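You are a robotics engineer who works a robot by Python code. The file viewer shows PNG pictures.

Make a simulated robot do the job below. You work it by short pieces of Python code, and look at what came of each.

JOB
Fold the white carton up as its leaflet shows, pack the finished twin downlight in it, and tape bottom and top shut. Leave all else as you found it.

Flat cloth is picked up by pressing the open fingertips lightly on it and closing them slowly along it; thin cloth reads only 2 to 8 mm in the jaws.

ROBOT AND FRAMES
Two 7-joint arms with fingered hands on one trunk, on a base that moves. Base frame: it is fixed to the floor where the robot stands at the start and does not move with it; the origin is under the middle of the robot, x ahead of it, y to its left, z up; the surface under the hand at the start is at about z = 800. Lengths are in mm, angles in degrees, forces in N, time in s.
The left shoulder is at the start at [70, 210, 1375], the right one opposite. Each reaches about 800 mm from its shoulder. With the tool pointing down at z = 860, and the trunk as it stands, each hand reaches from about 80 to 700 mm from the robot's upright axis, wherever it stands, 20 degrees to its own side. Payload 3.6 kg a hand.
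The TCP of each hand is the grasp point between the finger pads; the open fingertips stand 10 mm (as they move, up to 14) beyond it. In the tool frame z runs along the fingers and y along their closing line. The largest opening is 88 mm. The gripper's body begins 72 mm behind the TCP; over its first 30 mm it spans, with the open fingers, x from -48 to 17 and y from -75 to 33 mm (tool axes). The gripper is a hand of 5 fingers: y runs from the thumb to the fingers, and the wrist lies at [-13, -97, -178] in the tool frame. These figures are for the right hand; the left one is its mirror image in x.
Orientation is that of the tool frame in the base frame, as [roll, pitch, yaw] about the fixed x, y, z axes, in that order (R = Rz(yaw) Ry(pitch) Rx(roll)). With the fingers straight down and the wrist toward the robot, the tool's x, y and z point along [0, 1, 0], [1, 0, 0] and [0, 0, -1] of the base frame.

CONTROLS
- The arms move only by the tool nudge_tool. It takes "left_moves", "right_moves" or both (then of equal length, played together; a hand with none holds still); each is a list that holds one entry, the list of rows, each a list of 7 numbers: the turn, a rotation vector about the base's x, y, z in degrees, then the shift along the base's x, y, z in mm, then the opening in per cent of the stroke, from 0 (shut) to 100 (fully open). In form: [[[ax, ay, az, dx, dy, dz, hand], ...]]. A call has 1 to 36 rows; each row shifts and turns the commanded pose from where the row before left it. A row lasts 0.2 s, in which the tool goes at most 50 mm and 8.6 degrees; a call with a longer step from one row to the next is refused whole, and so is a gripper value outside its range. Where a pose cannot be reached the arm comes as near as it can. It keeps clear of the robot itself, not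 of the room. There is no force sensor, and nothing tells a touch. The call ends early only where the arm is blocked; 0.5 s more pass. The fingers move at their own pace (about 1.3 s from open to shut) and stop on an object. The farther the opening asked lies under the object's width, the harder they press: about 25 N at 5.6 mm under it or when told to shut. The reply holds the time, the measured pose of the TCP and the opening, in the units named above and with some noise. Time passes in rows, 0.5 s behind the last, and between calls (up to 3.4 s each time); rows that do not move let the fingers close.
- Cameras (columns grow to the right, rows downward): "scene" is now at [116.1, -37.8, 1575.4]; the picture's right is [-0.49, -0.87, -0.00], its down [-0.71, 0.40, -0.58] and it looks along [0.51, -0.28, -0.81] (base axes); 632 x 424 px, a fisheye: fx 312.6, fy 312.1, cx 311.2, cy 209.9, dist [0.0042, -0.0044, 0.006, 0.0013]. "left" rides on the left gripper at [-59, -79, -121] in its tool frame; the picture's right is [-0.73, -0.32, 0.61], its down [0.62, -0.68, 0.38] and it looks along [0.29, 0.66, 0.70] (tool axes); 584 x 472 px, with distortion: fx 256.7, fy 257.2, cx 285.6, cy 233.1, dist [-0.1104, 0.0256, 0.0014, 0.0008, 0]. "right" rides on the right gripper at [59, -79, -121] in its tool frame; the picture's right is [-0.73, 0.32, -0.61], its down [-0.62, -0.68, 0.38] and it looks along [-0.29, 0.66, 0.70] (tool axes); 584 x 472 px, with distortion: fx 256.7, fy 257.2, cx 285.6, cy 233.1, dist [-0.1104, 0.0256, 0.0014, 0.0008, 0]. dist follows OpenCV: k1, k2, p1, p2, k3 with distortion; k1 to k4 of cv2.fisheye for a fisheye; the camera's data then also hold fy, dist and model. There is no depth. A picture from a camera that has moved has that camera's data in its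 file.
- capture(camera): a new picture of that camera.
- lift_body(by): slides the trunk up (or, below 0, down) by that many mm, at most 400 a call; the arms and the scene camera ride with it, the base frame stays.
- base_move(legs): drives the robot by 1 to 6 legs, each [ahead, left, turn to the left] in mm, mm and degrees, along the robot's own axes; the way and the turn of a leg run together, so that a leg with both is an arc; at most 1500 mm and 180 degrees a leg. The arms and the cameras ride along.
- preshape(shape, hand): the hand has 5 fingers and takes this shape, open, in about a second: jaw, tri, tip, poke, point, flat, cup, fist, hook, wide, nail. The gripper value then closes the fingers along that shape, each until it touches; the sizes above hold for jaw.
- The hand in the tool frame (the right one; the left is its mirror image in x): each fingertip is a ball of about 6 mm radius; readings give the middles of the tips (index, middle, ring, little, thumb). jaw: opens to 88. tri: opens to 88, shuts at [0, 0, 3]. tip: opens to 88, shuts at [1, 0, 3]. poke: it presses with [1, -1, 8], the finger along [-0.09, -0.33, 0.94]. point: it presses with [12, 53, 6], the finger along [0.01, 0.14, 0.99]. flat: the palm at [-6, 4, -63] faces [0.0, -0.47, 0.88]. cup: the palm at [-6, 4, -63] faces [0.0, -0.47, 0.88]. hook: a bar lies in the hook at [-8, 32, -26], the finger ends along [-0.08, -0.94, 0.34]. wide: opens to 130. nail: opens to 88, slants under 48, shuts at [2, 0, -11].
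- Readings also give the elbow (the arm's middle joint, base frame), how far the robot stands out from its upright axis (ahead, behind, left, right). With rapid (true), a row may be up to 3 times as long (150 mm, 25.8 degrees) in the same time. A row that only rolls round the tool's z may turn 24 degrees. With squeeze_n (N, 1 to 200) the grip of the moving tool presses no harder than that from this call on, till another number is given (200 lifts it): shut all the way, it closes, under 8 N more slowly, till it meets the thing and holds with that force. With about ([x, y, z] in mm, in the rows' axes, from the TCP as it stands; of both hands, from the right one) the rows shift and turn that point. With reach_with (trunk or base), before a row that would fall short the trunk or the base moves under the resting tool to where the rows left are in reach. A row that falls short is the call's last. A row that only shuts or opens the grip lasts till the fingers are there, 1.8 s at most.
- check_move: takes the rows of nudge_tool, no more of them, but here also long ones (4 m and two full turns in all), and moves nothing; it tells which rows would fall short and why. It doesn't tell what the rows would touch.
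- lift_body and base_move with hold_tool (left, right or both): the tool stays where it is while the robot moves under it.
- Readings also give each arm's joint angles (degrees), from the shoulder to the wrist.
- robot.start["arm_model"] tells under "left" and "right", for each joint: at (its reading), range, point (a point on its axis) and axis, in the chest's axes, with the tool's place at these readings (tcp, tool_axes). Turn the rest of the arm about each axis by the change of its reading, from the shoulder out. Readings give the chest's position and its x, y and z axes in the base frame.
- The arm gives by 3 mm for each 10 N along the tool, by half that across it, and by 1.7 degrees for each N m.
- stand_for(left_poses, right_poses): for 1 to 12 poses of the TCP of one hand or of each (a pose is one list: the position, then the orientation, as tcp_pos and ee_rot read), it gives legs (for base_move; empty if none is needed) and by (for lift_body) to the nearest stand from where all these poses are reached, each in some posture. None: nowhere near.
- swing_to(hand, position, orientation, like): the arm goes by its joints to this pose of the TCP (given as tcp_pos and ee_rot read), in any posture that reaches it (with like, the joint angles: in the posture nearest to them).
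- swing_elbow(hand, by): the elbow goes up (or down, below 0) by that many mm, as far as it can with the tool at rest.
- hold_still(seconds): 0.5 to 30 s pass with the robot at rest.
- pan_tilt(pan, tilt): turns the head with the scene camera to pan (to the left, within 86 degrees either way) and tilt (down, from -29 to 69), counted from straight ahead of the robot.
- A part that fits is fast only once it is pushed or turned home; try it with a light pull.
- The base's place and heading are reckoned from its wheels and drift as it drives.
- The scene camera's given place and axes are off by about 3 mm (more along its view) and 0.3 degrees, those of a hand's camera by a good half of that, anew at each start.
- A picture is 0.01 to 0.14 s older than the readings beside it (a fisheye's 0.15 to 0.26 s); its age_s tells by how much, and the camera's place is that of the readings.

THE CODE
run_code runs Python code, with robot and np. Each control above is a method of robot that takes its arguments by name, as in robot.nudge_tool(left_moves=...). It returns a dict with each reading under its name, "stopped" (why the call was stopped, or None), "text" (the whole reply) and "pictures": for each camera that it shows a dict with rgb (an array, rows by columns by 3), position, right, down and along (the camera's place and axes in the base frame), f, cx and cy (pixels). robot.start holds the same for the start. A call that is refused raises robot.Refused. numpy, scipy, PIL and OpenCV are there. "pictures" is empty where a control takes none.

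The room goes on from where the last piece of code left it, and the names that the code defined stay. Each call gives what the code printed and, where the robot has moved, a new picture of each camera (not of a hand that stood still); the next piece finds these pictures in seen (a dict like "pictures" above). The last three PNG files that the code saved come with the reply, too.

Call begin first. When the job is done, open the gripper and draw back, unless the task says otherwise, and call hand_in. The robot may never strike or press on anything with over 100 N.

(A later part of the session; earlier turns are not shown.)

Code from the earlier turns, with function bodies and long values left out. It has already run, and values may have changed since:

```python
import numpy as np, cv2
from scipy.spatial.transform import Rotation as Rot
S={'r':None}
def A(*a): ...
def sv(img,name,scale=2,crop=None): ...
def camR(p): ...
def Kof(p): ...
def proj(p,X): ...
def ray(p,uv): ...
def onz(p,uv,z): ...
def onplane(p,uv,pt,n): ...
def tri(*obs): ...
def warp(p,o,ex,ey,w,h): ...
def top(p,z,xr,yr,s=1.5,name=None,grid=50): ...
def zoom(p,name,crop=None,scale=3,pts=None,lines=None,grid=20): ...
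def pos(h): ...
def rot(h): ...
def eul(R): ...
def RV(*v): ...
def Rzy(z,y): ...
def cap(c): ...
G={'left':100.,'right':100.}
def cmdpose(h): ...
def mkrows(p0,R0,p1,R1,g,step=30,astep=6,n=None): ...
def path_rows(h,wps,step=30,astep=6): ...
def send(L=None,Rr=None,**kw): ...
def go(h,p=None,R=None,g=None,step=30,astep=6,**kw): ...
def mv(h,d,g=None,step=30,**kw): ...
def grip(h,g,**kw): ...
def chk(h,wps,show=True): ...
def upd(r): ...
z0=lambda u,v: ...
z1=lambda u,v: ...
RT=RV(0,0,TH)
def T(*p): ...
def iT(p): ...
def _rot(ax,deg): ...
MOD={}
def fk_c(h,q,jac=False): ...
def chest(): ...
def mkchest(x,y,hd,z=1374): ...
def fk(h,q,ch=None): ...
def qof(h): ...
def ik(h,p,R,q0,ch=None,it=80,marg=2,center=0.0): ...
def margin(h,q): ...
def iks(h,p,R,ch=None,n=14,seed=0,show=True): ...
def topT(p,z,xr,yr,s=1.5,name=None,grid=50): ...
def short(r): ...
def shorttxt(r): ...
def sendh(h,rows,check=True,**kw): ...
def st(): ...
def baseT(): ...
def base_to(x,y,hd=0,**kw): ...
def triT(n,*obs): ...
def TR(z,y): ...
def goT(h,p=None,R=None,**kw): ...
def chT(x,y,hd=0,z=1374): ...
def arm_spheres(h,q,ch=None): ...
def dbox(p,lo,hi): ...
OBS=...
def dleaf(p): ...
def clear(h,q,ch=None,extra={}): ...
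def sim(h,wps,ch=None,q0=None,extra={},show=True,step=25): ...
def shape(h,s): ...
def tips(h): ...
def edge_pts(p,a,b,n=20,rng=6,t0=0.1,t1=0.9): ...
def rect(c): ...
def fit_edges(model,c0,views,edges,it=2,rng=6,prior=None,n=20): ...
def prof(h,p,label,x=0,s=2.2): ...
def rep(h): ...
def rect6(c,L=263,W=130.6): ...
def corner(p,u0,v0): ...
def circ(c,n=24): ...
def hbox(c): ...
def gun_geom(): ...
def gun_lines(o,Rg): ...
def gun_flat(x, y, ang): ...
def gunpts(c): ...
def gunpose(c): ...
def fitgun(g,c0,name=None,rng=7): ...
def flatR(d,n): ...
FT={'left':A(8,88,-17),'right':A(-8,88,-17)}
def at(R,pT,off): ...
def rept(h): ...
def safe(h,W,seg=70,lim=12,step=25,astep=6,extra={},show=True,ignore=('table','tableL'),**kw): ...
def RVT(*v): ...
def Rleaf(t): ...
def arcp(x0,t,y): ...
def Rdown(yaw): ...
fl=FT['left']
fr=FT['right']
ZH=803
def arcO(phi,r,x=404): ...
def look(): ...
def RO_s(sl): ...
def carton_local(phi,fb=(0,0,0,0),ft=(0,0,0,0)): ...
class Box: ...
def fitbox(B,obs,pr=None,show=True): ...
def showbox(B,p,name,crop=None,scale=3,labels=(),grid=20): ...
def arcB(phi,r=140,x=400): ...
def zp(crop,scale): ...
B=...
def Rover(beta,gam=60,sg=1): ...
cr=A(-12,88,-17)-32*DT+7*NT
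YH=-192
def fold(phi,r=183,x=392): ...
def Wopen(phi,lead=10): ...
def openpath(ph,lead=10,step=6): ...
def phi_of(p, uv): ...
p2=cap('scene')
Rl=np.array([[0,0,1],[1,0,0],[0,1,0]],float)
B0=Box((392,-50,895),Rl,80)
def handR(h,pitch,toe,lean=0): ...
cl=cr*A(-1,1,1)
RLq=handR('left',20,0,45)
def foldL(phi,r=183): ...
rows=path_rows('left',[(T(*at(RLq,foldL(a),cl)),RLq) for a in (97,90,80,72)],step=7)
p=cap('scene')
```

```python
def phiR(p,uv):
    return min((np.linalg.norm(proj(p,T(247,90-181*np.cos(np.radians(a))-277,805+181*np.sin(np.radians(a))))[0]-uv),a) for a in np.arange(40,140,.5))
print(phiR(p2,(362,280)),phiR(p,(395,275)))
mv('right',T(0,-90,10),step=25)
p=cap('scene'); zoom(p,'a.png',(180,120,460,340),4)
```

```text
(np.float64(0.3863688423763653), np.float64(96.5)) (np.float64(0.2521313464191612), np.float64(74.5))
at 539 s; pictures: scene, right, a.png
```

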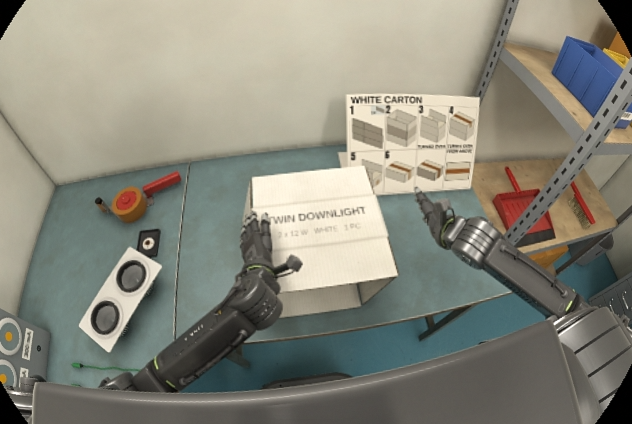

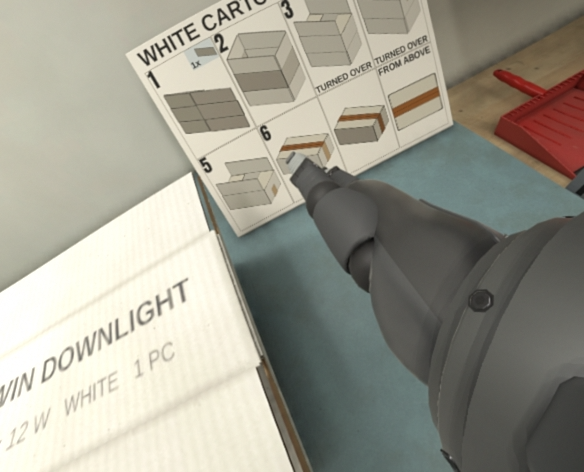

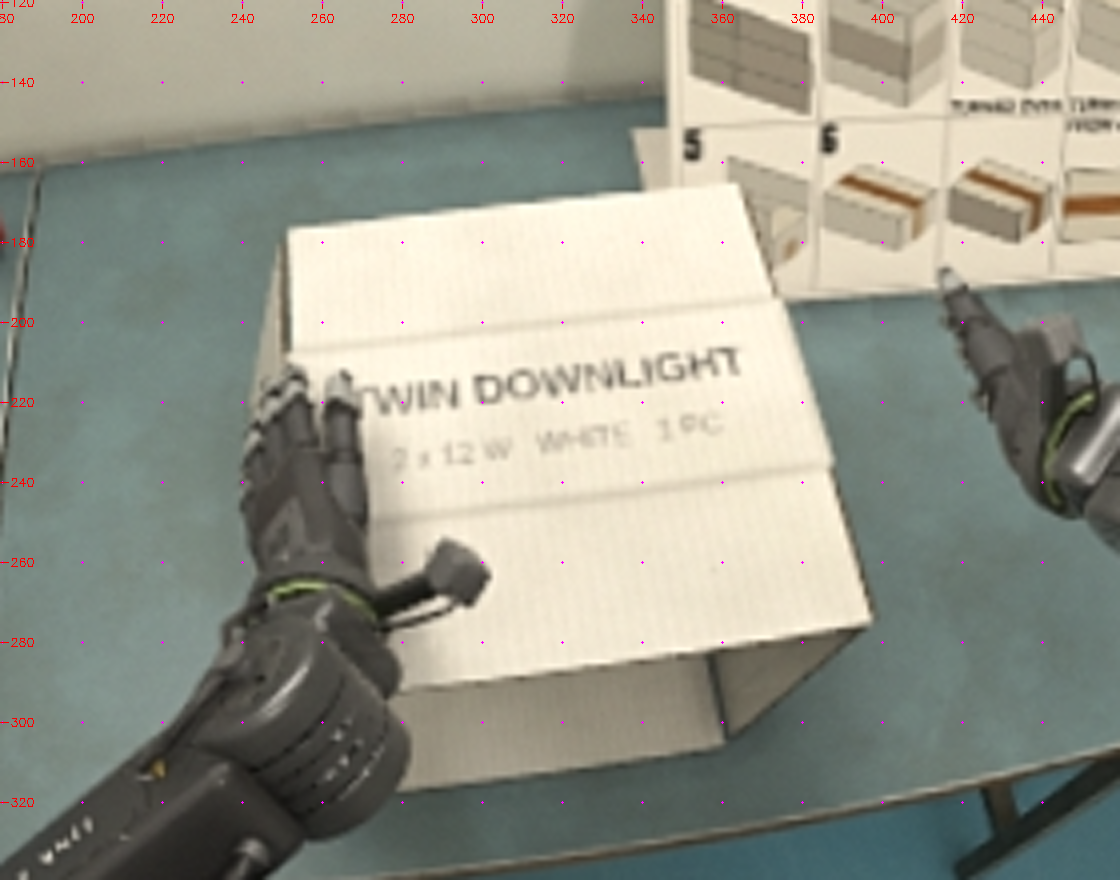

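```python
def closeL(ph,step=7):
    rows=path_rows('left',[(T(*at(RLq,foldL(a),cl)),RLq) for a in ph],step=step);sendh('left',rows)
closeL([66,62])
p=cap('scene'); zoom(p,'a.png',(180,120,460,340),4)
closeL([70,80,90,100],9); mv('left',T(0,15,15))
p2=cap('scene'); zoom(p2,'b.png',(180,120,460,340),4)
```

```text
at 545 s; pictures: scene, left, a.png, b.png
```

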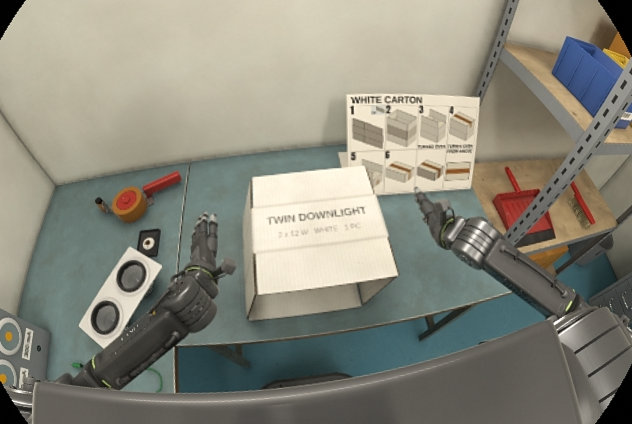

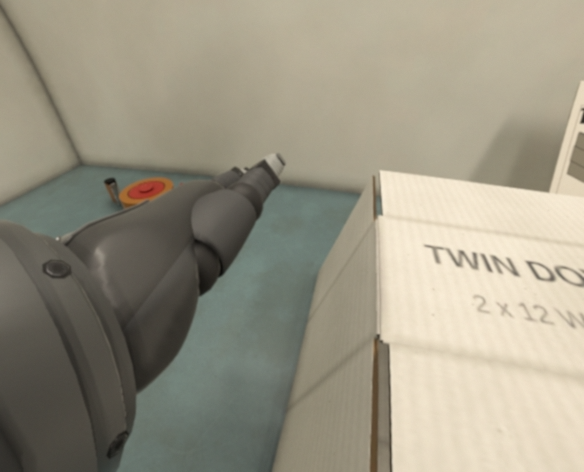

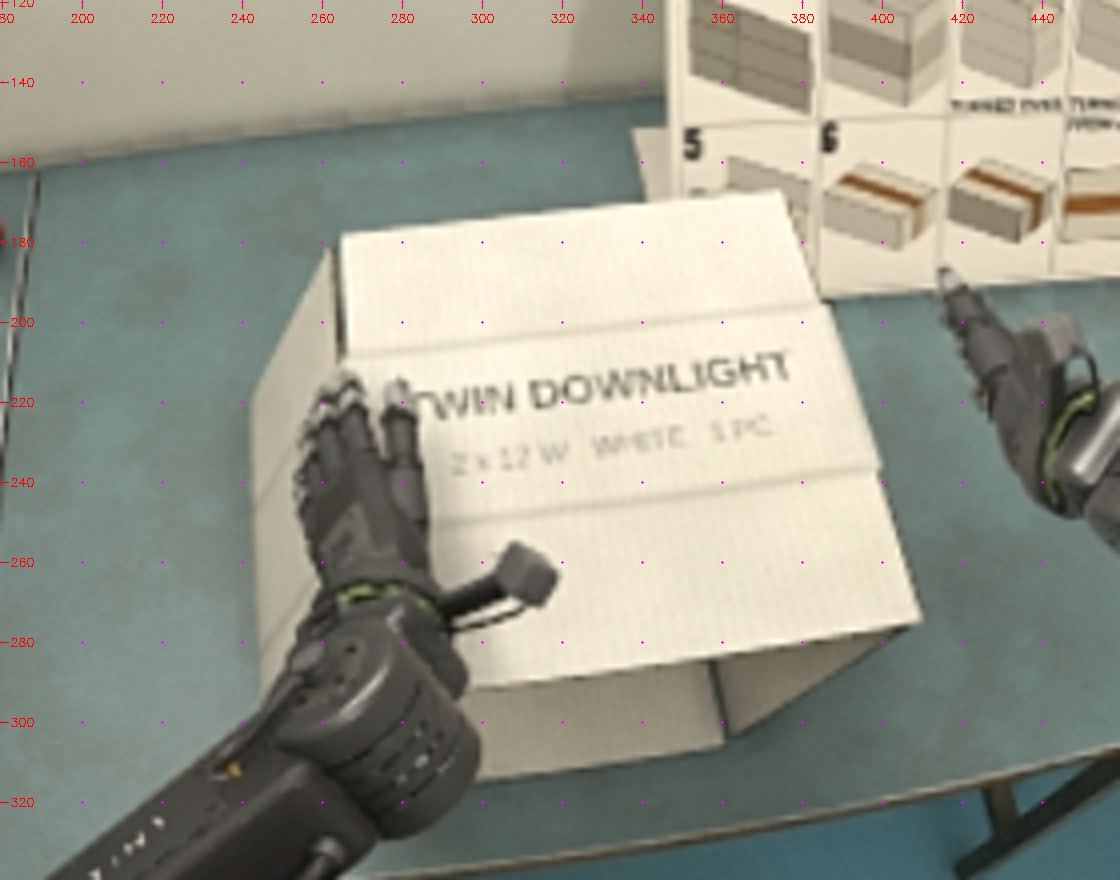

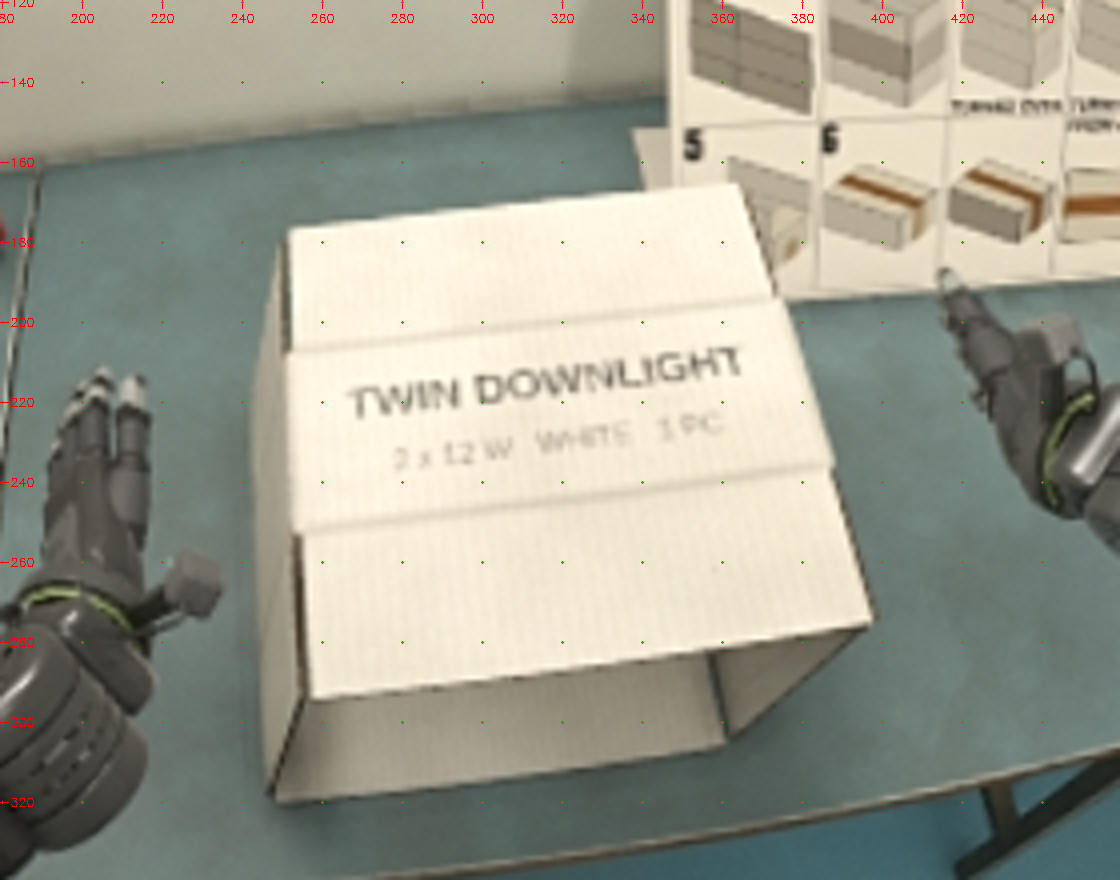

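```python
print(phiR(p,(408.5,274.5)),phiR(p2,(396.5,275)))
w=Wopen(64,3);goT('right',w[0],w[1],step=20)
openpath([70,80,87],lead=7,step=6)
p=cap('scene'); zoom(p,'a.png',(180,120,460,340),4)
mv('right',T(0,-50,10),step=20)
p2=cap('scene'); zoom(p2,'b.png',(180,120,460,340),4)
```

```text
(np.float64(0.5950827067400428), np.float64(63.5)) (np.float64(0.28106921858959955), np.float64(73.5))
at 551 s; pictures: scene, right, a.png, b.png
```

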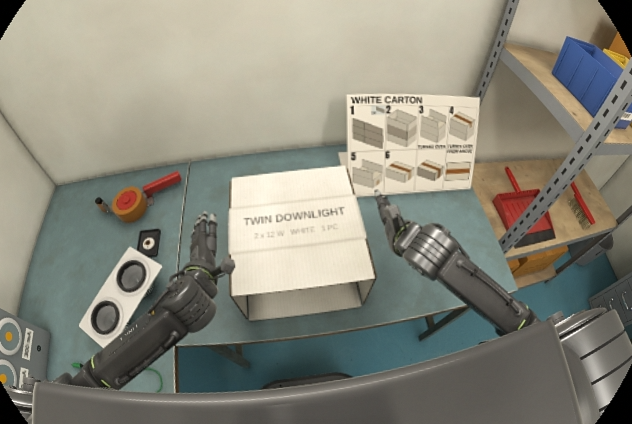

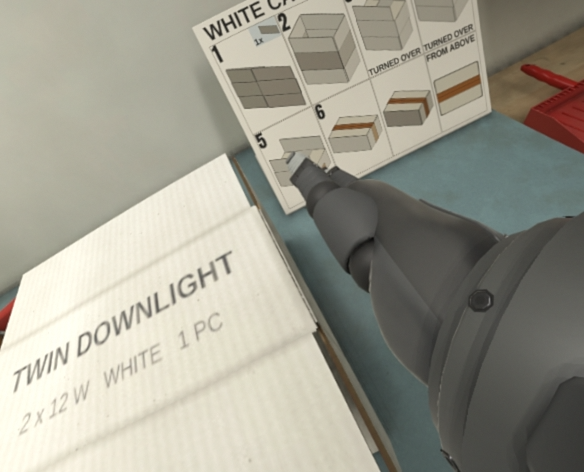

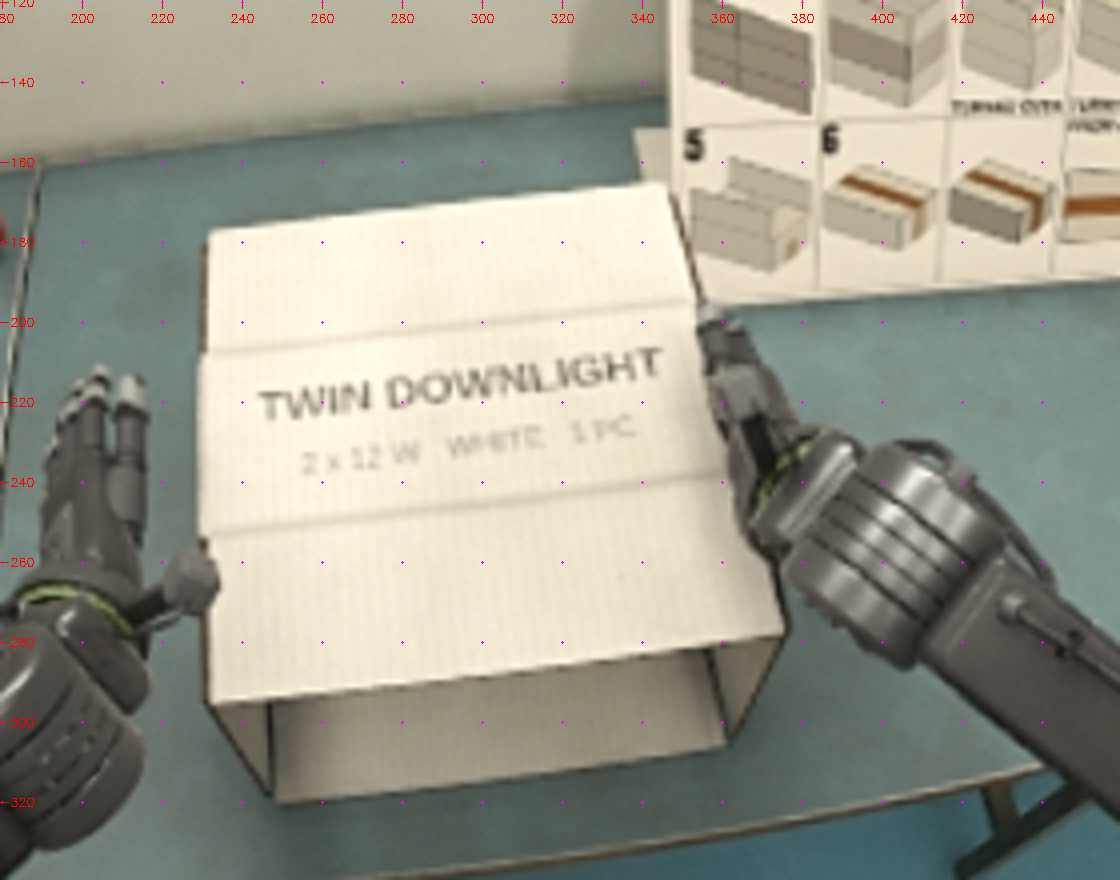

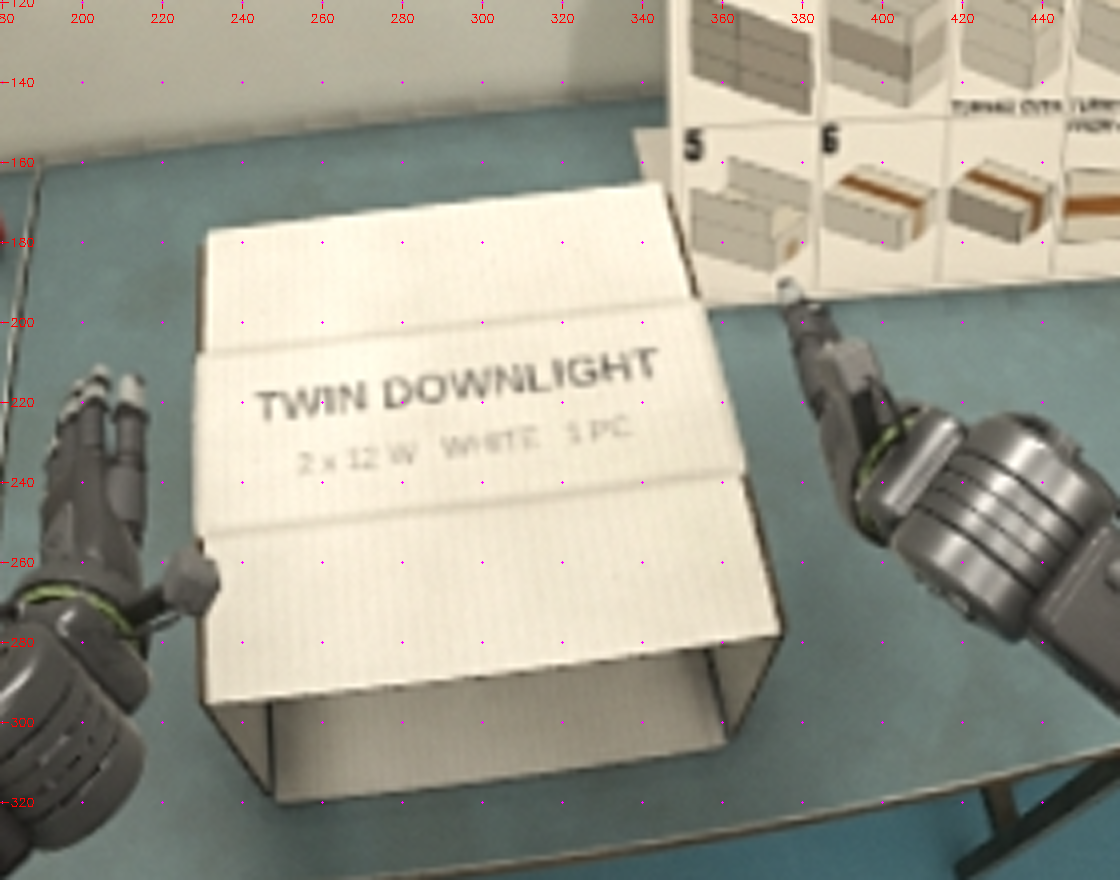

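```python
print(phiR(p2,(373.5,277.5)),phi_of(p2,(231,295.5)))
B=fitbox(Box((392,-50,893),Rl,90),[(p2,{'b2e0':(231,295.5),'b2e1':(373.5,277.5),'t2e0':(231,177),'t2e1':(344,165),'b0e1':(248.5,320),'b0e0':(360.5,305.5),'b2h0':(228,253),'b2h1':(365.5,237.5),'t2h0':(228.5,207.5),'t2h1':(354,194)})],pr=[.01]*3+[.3]*3+[.01]+[1]*8)
# two-hand turn: search
def twoW(h,c,pit,toe,half,lean=0,off=A(0,0,0)):
    s=1 if h=='left' else -1
    R=handR(h,pit,toe,lean);return (at(R,A(*c)+A(0,s*half,0)+RV(0,pit,0)@off,FT[h]),R)
for bx,cz in[(-86,1336),(-86,1450),(-150,1336),(-150,1450),(-30,1450),(-30,1550)]:
  ch=chT(bx,-50,0,cz)
  for p0 in(-10,5):
    w=twoW('right',(392,-50,893),p0,18,146)
    qs=iks('right',T(*w[0]),w[1],ch,n=8,show=False)
    out=[]
    for q in qs[:3]:
        W=[twoW('right',(392,-50,z),pp,18,146) for pp,z in((p0,985),(p0+45,985),(p0+90,985),(p0+90,947))]
        r=sim('right',W,ch,q,show=False);out.append((np.round(q).astype(int).tolist(),round(max(x[1] for x in r),1),round(min(x[3] for x in r)),clear('right',q,ch)[0]))
    print(bx,cz,p0,out)
```

```text
(np.float64(0.42430852668402563), np.float64(89.0)) (np.float64(0.5919579029619916), np.float64(89.0))
o [393.1 -52.8 897.2] X [-0.    1.    0.01] Z [1. 0. 0.] phi 89.6 fb [-0.  0.  0.  0.] ft [0. 0. 0. 0.] | rms 0.25
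-86 1336 -10 [([10, 38, -67, 67, 34, 55, 85], np.float64(0.0), 6, (2, 'table', 'hand')), ([23, 40, -90, 67, -126, -63, -103], np.float64(0.0), 2, (2, 'table', 'hand')), ([-10, 3, 8, 67, 123, -64, -48], np.float64(0.0), 2, (2, 'table', 'hand'))]
-86 1336 5 [([16, 48, -76, 85, 52, 40, 82], np.float64(0.0), 2, (57, 'table', 'hand')), ([25, 49, -90, 85, -118, -46, -103], np.float64(0.0), 2, (57, 'table', 'hand')), ([-17, 6, 4, 85, 111, -50, -21], np.float64(0.0), 2, (57, 'table', 'hand'))]
-86 1450 -10 []
-86 1450 5 [([15, 24, -73, 39, 32, 59, 102], np.float64(0.0), 28, (57, 'table', 'hand')), ([23, 25, -99, 39, -123, -64, -85], np.float64(0.0), 21, (57, 'table', 'hand')), ([2, 2, 13, 39, 115, -67, -49], np.float64(0.0), 2, (57, 'table', 'hand'))]
-150 1336 -10 [([16, 30, -61, 55, 24, 55, 97], np.float64(0.0), 28, (2, 'table', 'hand')), ([31, 33, -94, 55, -125, -63, -95], np.float64(0.0), 7, (2, 'table', 'hand')), ([2, 3, 9, 55, 120, -65, -48], np.float64(0.0), 2, (2, 'table', 'hand'))]
-150 1336 5 [([25, 43, -79, 75, 49, 39, 91], np.float64(0.0), 2, (57, 'table', 'hand')), ([34, 44, -94, 75, -117, -45, -94], np.float64(0.0), 7, (57, 'table', 'hand')), ([-5, 6, 4, 75, 109, -50, -19], np.float64(0.0), 2, (57, 'table', 'hand'))]
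-150 1450 -10 []
-150 1450 5 []
-30 1450 -10 []
-30 1450 5 [([7, 30, -71, 50, 33, 58, 95], np.float64(0.0), 17, (57, 'table', 'hand')), ([17, 31, -95, 50, -125, -64, -93], np.float64(0.0), 5, (57, 'table', 'hand')), ([-9, 2, 10, 50, 119, -66, -49], np.float64(0.0), 2, (57, 'table', 'hand'))]
-30 1550 -10 []
-30 1550 5 []
at 551 s; pictures: none, as the robot has not moved
```

```python
for bx,cz,toe in[(-86,1390,18),(-86,1390,30),(-120,1380,25)]:
    ch=chT(bx,-52,0,cz);print(bx,cz,toe)
    w=twoW('right',(390,-52,893),5,toe,146)
    q,e=ik('right',T(*w[0]),w[1],[15,30,-70,55,35,50,95],ch)
    W=[w]+[twoW('right',(390,-52,z),pp,toe,140) for pp,z in((5,940),(20,975),(35,985),(50,985),(65,985),(80,975),(95,960),(95,947))]
    sim('right',W,ch,q)
st()
```

```text
-86 1390 18
[ 307 -166  908] q [ 11  39 -69  69  37  45  93] err 0.0 m 36 elb [  41 -431 1141] clr (57, 'table', 'hand')
[ 307 -160  955] q [  8  45 -65  84  41  37  88] err 0.0 m 40 elb [  28 -459 1160] clr (80, 'table', 'hand')
[ 314 -160 1011] q [  5  54 -55 105  55  13  87] err 0.0 m 39 elb [  14 -495 1194] clr (130, 'table', 'hand')
[ 326 -160 1040] q [ -1  53 -39 114  63 -12  90] err 0.0 m 30 elb [   0 -495 1192] clr (177, 'table', 'hand')
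[ 342 -160 1054] q [  5  52 -36 115  67 -31 101] err 0.0 m 29 elb [  22 -493 1193] clr (201, 'table', 'hand')
[ 362 -160 1064] q [ 15  50 -37 111  75 -47 109] err 0.0 m 30 elb [  58 -486 1195] clr (216, 'table', 'hand')
[ 383 -160 1059] q [ 25  46 -40 101  84 -62 113] err 0.0 m 19 elb [  97 -467 1193] clr (221, 'table', 'hand')
[ 405 -160 1043] q [ 33  39 -43  85  90 -74 114] err 0.0 m 7 elb [ 137 -437 1192] clr (209, 'table', 'hand')
[ 405 -160 1030] q [ 32  38 -43  83  90 -73 112] err 0.0 m 8 elb [ 136 -433 1188] clr (196, 'table', 'hand')
-86 1390 30
[ 303 -184  909] q [ 20  40 -80  59  27  55 108] err 0.0 m 26 elb [  74 -434 1153] clr (54, 'table', 'hand')
[ 303 -178  956] q [ 20  48 -77  77  29  46 105] err 0.0 m 31 elb [  65 -469 1179] clr (77, 'table', 'hand')
[ 310 -178 1013] q [ 26  59 -80  96  33  28 118] err 0.0 m 42 elb [  66 -509 1230] clr (128, 'table', 'hand')
[ 322 -178 1042] q [ 41  64 -91 104  30  18 139] err 0.0 m 33 elb [  86 -524 1270] clr (174, 'table', 'hand')
[ 339 -178 1058] q [  65   63 -114  105   23   16  167] err 0.0 m 5 elb [ 125 -522 1313] clr (197, 'table', 'hand')
[ 360 -178 1069] q [  92   51 -145  103   45   23  170] err 7.2 m 2 elb [ 187 -489 1375] clr (180, 'post', 'upper')
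[ 383 -178 1064] q [  92   48 -145  104   58   19  170] err 45.7 m 2 elb [ 199 -478 1375] clr (181, 'post', 'upper')
[ 406 -178 1047] q [  92   45 -145  104   72   13  170] err 81.9 m 2 elb [ 213 -464 1377] clr (185, 'post', 'upper')
[ 406 -178 1034] q [  90   44 -145  102   72   15  170] err 81.3 m 2 elb [ 215 -460 1369] clr (186, 'table', 'hand')
-120 1380 25
[ 304 -176  909] q [ 21  38 -76  61  30  49 106] err 0.0 m 32 elb [  46 -429 1142] clr (55, 'table', 'hand')
[ 304 -170  956] q [ 20  46 -74  78  33  40 103] err 0.0 m 37 elb [  35 -462 1165] clr (78, 'table', 'hand')
[ 311 -170 1012] q [ 26  57 -75  97  39  21 113] err 0.0 m 47 elb [  37 -503 1213] clr (130, 'table', 'hand')
[ 323 -170 1041] q [ 43  62 -89 105  39  10 133] err 0.0 m 39 elb [  64 -518 1258] clr (175, 'table', 'hand')
[ 340 -170 1057] q [  74   59 -120  105   37   10  160] err 0.0 m 12 elb [ 116 -511 1319] clr (199, 'table', 'hand')
[ 360 -170 1067] q [  96   47 -145  102   51   17  170] err 10.4 m 2 elb [ 169 -475 1380] clr (202, 'post', 'upper')
[ 383 -170 1062] q [  96   44 -145  103   64   13  170] err 49.3 m 2 elb [ 180 -462 1382] clr (204, 'post', 'upper')
[ 406 -170 1046] q [  96   40 -145  102   78    7  170] err 86.4 m 2 elb [ 193 -446 1384] clr (202, 'table', 'hand')
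[ 406 -170 1033] q [  94   39 -145  100   77    9  170] err 85.9 m 2 elb [ 196 -442 1376] clr (190, 'table', 'hand')
left T [359.7  84.5 982.4] z [ 0.44 -0.51 -0.74] y [0.83 0.55 0.12] open 0.0 flat q [  3  41 -46 125 -20 -60 113] elbT [  18.  363. 1094.]
right T [ 366.6 -187.3 1002.6] z [ 0.39  0.71 -0.59] y [ 0.74 -0.62 -0.26] open 0.4 flat q [ -6  43 -25 128   9 -54 114] elbT [ -10. -442. 1103.]
baseT [-86.54 -28.08] hd 0.1 chest z 1339.3 t 550.7
at 551 s; pictures: none, as the robot has not moved
```

```python
print(MOD['right']['rng'].tolist())
mv('left',T(0,110,30),step=30); mv('right',T(0,-90,10),step=30)
base_to(-86,-52,0); upd(robot.lift_body(by=float(1385-S['r']['chest position'][2])))
st()
TOE=14
for h in('left','right'):
    w1=twoW(h,(390,-52,960),0,TOE,230);w2=twoW(h,(390,-52,893),0,TOE,175)
    print(h);sim(h,[w1,w2]); r=chk(h,[(T(*w1[0]),w1[1]),(T(*w2[0]),w2[1])],show=False);print(shorttxt(r) or 'ok')
print(r['text'])
```

```text
[[-66.0, 170.0], [-23.0, 147.0], [-147.0, 147.0], [2.0, 144.0], [-164.0, 164.0], [-81.0, 81.0], [-172.0, 172.0]]
left T [ 362.   168.3 1057.5] z [ 0.44 -0.51 -0.74] y [0.83 0.55 0.12] open 0.0 flat q [ -4  63 -34 130 -10 -48 122] elbT [  -3.  423. 1228.]
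right T [ 367.6 -304.1 1058.7] z [ 0.39  0.71 -0.59] y [ 0.74 -0.62 -0.26] open 80.3 flat q [-15  60 -13 125  21 -40 116] elbT [ -28. -527. 1222.]
baseT [-84.12 -55.27] hd 0.4 chest z 1385.3 t 555.5
left
[309 140 968] q [-18  28  -8  83 -29  44 137] err 0.0 m 17 elb [ -73  295 1116] clr (105, 'tableL', 'hand')
[309  85 901] q [-10  17 -12  65 -31  50 127] err 0.0 m 31 elb [ -41  239 1089] clr (40, 'table', 'hand')
ok
right
[ 309 -244  968] q [-12  43 -31  83   9  40 111] err 0.0 m 21 elb [ -37 -460 1149] clr (106, 'table', 'hand')
[ 309 -189  901] q [ -5  29 -37  65   4  46 107] err 0.0 m 35 elb [ -12 -398 1108] clr (40, 'table', 'hand')
ok
every row is in reach
right fingertips at the last pose, as now bent (base frame): [[318.0, -312.0, 912.0], [327.0, -311.0, 893.0], [320.0, -314.0, 874.0], [299.0, -312.0, 856.0], [279.0, -313.0, 936.0]]
at 555 s; pictures: scene, right, left
```

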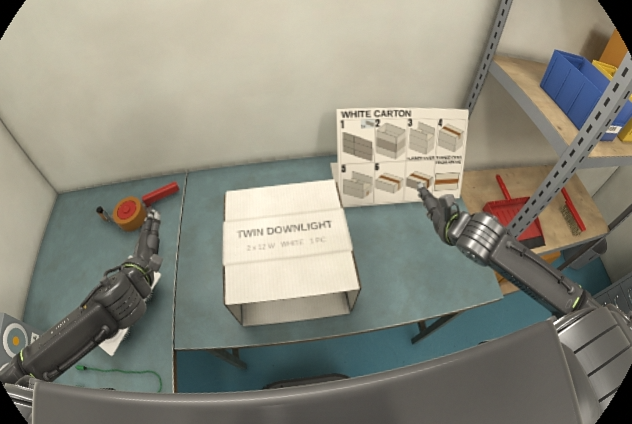

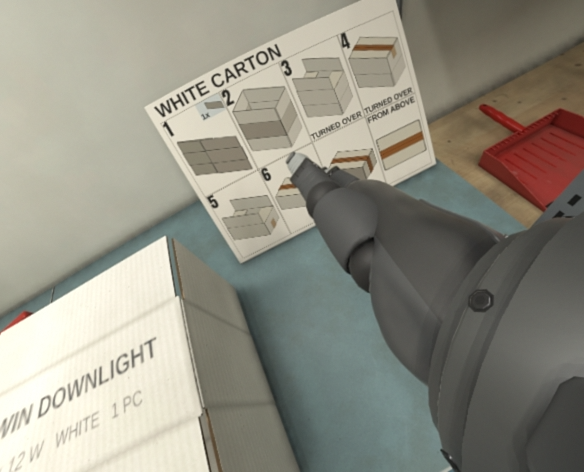

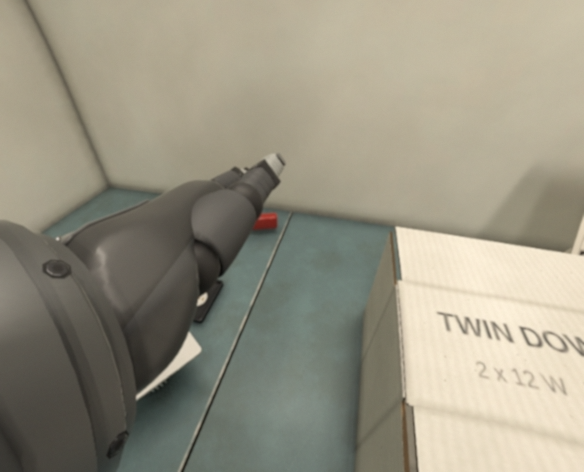

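```python
ROB={'downlight':((306.5,408.7,840),-31.6,(131,65,39)),'gun':((640,430,830),-68,(190,75,32))}
def clear(h,q,ch=None,extra={}):
    best={}
    for c,r,n in arm_spheres(h,q,ch):
        c=iT(c);ds={k:dbox(c,*b)-r for k,b in {**OBS,**extra}.items()};ds['leaf']=dleaf(c)-r
        for k,(o,yw,hs) in ROB.items():
            ca,sa=np.cos(np.radians(yw)),np.sin(np.radians(yw));d=c-np.array(o)
            ds[k]=dbox(A(ca*d[0]+sa*d[1],-sa*d[0]+ca*d[1],d[2]),-np.array(hs),np.array(hs))-r
        for k,d in ds.items():
            if k not in best or d<best[k][0]: best[k]=(d,n)
    return sorted([(round(d),k,n) for k,(d,n) in best.items()])
def dual(WL,WR,step=20,astep=4,start=None,g=None):
    cur=start or {h:(pos(h),rot(h)) for h in('left','right')};rows={'left':[],'right':[]}
    for wl,wr in zip(WL,WR):
        n=1;tg={}
        for h,w in(('left',wl),('right',wr)):
            p0,R0=cur[h];p1=p0 if w[0] is None else T(*w[0]);R1=R0 if w[1] is None else w[1];tg[h]=(p1,R1)
            n=max(n,int(np.ceil(np.linalg.norm(p1-p0)/step)),int(np.ceil(np.linalg.norm(Rot.from_matrix(R1@R0.T).as_rotvec(degrees=True))/astep)))
        for h in rows: rows[h]+=mkrows(*cur[h],*tg[h],G[h] if g is None else g,n=n)
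        cur=tg
    return rows['left'],rows['right']
for h in('left','right'):
    safe(h,[twoW(h,(390,-52,960),0,TOE,215),twoW(h,(390,-52,893),0,TOE,175)])
TURN=[(0,893,139),(0,935,139),(15,968,139),(30,985,139),(45,990,139),(60,990,139),(75,982,139),(90,965,139),(90,948,139)]
for h in('left','right'):
    W=[twoW(h,(390,-52,z),pp,TOE,hf) for pp,z,hf in TURN]
    r=chk(h,[(T(*w[0]),w[1]) for w in W],show=False);print(shorttxt(r) or 'ok');sim(h,W)
```

```text
left pos err [-2.68  1.62  2.73]
left [309.1 124.2 968.2] q [-18  28 -11  84 -26  41 133] elb [ -75.  293. 1118.] [(97, 'downlight', 'hand'), (106, 'tableL', 'hand')]
left [310.4  84.8 901.2] q [-10  18 -14  65 -28  50 125] elb [ -40.  247. 1092.] [(42, 'table', 'hand'), (50, 'tableL', 'hand')]
right pos err [-3.11 -0.84 -1.85]
right pos err [2.69 1.32 0.8 ]
right [ 311.  -227.3  968.8] q [-12  41 -32  85   9  37 109] elb [ -40. -456. 1142.] [(108, 'table', 'hand'), (269, 'leaf', 'hand')]
right [ 307.9 -188.1  903.2] q [ -4  30 -38  66   6  46 106] elb [ -12. -404. 1110.] [(42, 'table', 'hand'), (236, 'leaf', 'hand')]
ok
[309  49 901] q [-11  15 -15  67 -30  46 123] err 0.0 m 33 elb [ -43  227 1086] clr (40, 'table', 'hand')
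[309  49 943] q [-15  19 -16  81 -30  38 128] err 0.0 m 39 elb [ -66  247 1094] clr (61, 'table', 'hand')
[314  49 997] q [-15  37 -28 104 -30  10 152] err 0.0 m 20 elb [ -58  330 1133] clr (111, 'table', 'hand')
[ 324   49 1033] q [  5  57 -51 116 -16 -10 167] err 0.0 m 5 elb [  17  400 1198] clr (166, 'table', 'hand')
[ 338   49 1053] q [ 37  64 -79 120  13 -17 164] err 0.0 m 4 elb [  83  421 1259] clr (198, 'table', 'hand')
[ 356   49 1064] q [  67   62 -104  117   52  -18  150] err 0.0 m 11 elb [ 135  416 1311] clr (218, 'table', 'hand')
[ 377   49 1063] q [  82   55 -117  108   98  -22  123] err 0.0 m 29 elb [ 175  396 1344] clr (226, 'downlight', 'hand')
[ 398   49 1046] q [  78   49 -110   94  120  -38  111] err 0.0 m 33 elb [ 198  371 1327] clr (215, 'table', 'hand')
[ 398   49 1029] q [  75   48 -110   92  121  -37  109] err 0.0 m 37 elb [ 200  367 1317] clr (198, 'table', 'hand')
ok
[ 309 -153  901] q [ -4  26 -38  66   5  43 104] err 0.0 m 37 elb [ -13 -382 1101] clr (40, 'table', 'hand')
[ 309 -153  943] q [ -9  31 -36  81   7  34 103] err 0.0 m 43 elb [ -32 -407 1113] clr (61, 'table', 'hand')
[ 314 -153  997] q [-12  41 -35 104  13   9 112] err 0.0 m 40 elb [ -39 -454 1145] clr (111, 'table', 'hand')
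[ 324 -153 1033] q [ -5  51 -38 116  23 -11 122] err 0.0 m 28 elb [  -9 -489 1176] clr (166, 'table', 'hand')
[ 338 -153 1053] q [ 10  57 -47 120  40 -24 127] err 0.0 m 24 elb [  37 -510 1207] clr (198, 'table', 'hand')
[ 356 -153 1064] q [ 24  58 -53 117  62 -37 125] err 0.0 m 24 elb [  76 -510 1224] clr (218, 'table', 'hand')
[ 377 -153 1063] q [ 33  53 -54 109  79 -51 122] err 0.0 m 29 elb [ 110 -494 1223] clr (227, 'table', 'hand')
[ 398 -153 1046] q [ 39  46 -55  94  90 -64 120] err 0.0 m 17 elb [ 145 -466 1216] clr (215, 'table', 'hand')
[ 398 -153 1029] q [ 38  45 -56  92  89 -63 118] err 0.0 m 18 elb [ 144 -461 1210] clr (198, 'table', 'hand')
at 565 s; pictures: scene, right, left
```

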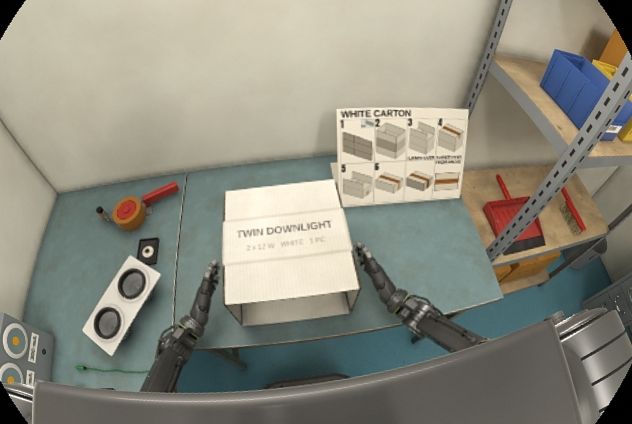

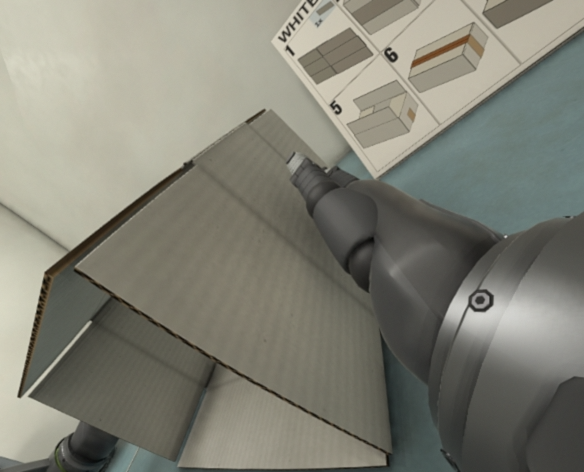

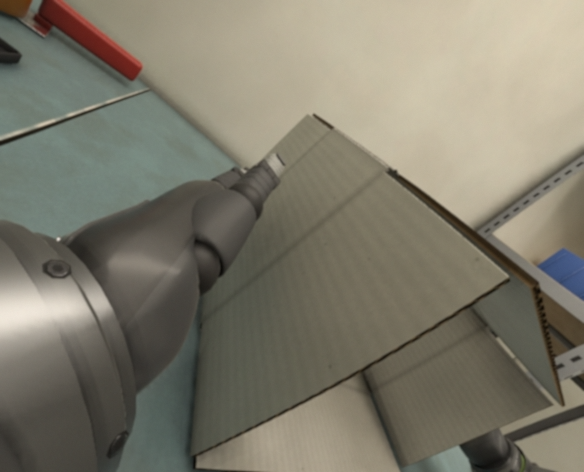

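```python
upd(robot.swing_elbow(hand='left',by=18))
pl=cap('left');pr_=cap('right')
Bh=Box(B.o-A(5,2,4.5),B.R,B.phi)
showbox(Bh,pl,'a.png',None,2,labels=['b1e0','b1e1','b2e0','b0e1','t1e1','b1h1','t1h1','b3e0','b3e1']);showbox(Bh,pr_,'b.png',None,2,labels=['b3e0','b3e1','b2e1','b0e0','t3e0','b3h0','t3h0','b1e0','b1e1'])
st()
```

```text
left T [309.7  87.4 900.4] z [ 0.24 -0.97  0.  ] y [ 0.97  0.24 -0.  ] open 0.0 flat q [ -6  27 -31  64  -4  47 112] elbT [ -22.  282. 1104.]
right T [ 308.  -188.4  903.1] z [ 0.24  0.97 -0.  ] y [ 0.97 -0.24 -0.  ] open 80.3 flat q [ -4  30 -38  66   6  46 106] elbT [ -10. -401. 1110.]
baseT [-84.12 -55.27] hd 0.4 chest z 1386.2 t 566.4
at 566 s; pictures: scene, a.png, b.png
```

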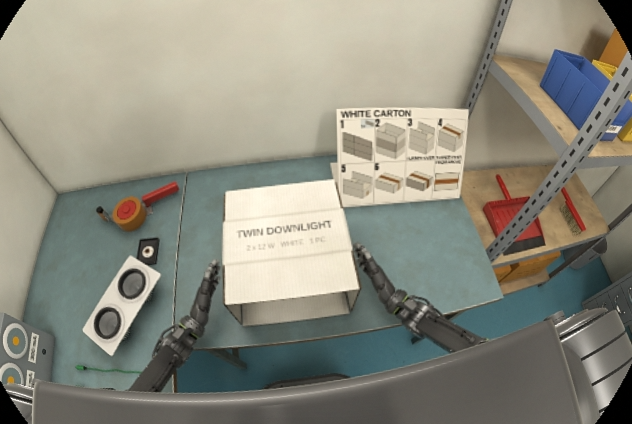

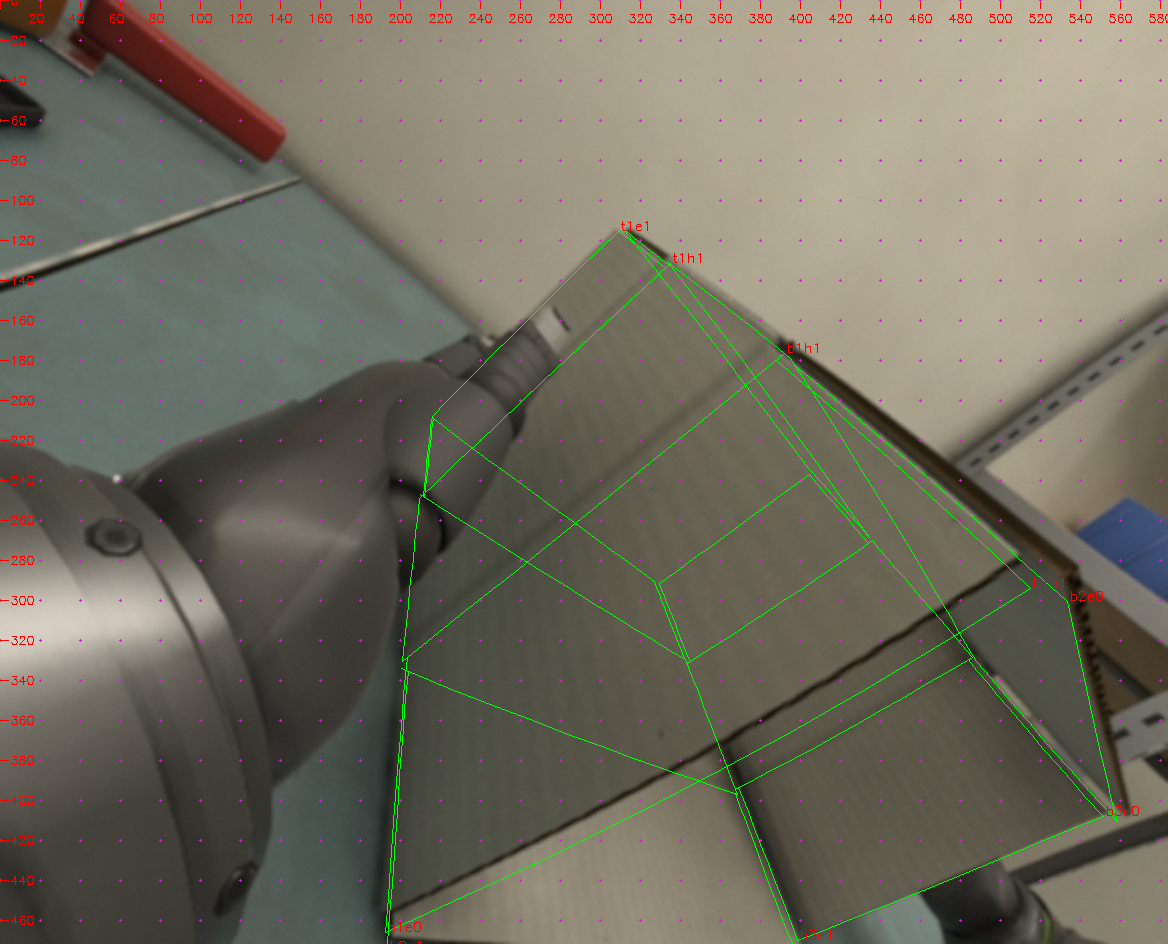

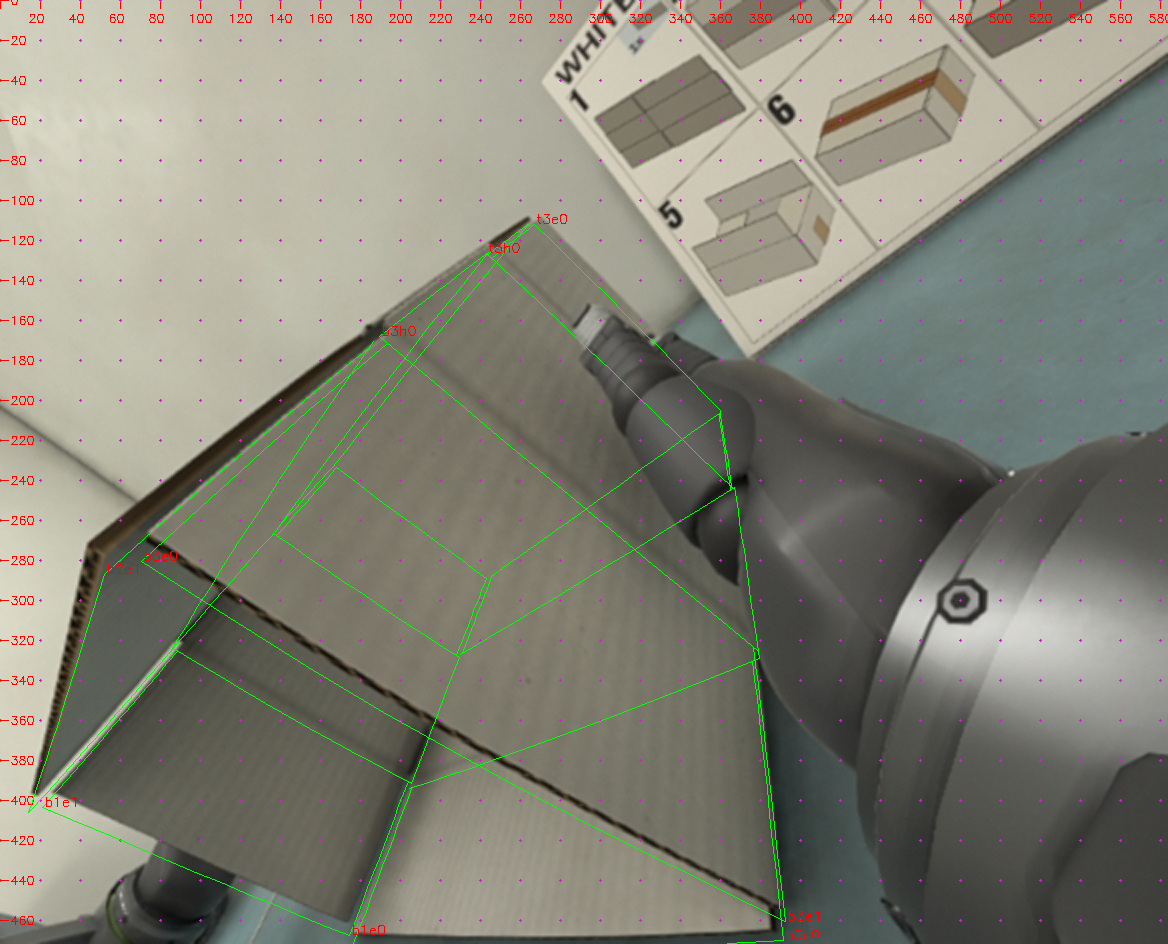

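```python
Bh=fitbox(Bh,[(pl,{'b1e0':(194,455),'b1e1':(509,279),'b2e0':(538,286),'t1e1':(310,114)}),(pr_,{'b3e0':(74,268),'b3e1':(388,455),'b2e1':(46,274),'t3e0':(268,110),'b1e1':(26,396),'b1e0':(174,460)})],pr=[.01]*3+[.3]*3+[.05]+[1]*8)
CX,CY=float(Bh.o[0]),float(Bh.o[1])
def both(c,pit,hf,toe=None): 
    toe=TOE if toe is None else toe
    return twoW('left',c,pit,toe,hf),twoW('right',c,pit,toe,hf)
def run2(ws,step=20,astep=4):
    L,Rr=dual([w[0] for w in ws],[w[1] for w in ws],step,astep);return send(L=L,Rr=Rr)
run2([both((CX+2,CY,894),0,152)],12); run2([both((CX+2,CY,894),0,139)],5)
print(S['r']['left_fingertips'],S['r']['right_fingertips']);print(tips('left'),tips('right'))
run2([both((CX+2,CY,935),0,139)],8)
p=cap('scene');zoom(p,'a.png',(180,120,460,340),4)
```

```text
o [391.6 -55.4 894.4] X [0.   1.   0.01] Z [ 1. -0.  0.] phi 90.2 fb [ 0.  0. -2. -1.] ft [ 0. -1.  0.  1.] | rms 1.63
[[-10.5, 82.6, -23.0], [9.0, 91.5, -19.5], [28.2, 84.1, -22.4], [46.2, 63.5, -30.0], [-33.8, 46.8, -38.4]] [[10.3, 83.4, -22.5], [-9.3, 92.9, -20.3], [-28.0, 84.3, -23.0], [-46.1, 63.6, -29.7], [33.8, 46.7, -39.5]]
[[389.15  92.29 912.62]
 [398.59  91.22 893.09]
 [390.63  92.14 873.92]
 [368.71  94.22 855.99]
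 [350.67  97.93 936.05]] [[ 387.61 -202.95  911.78]
 [ 397.27 -203.28  892.14]
 [ 388.18 -203.76  873.48]
 [ 366.37 -205.04  855.48]
 [ 347.9  -210.01  935.48]]
at 571 s; pictures: scene, right, left, a.png
```

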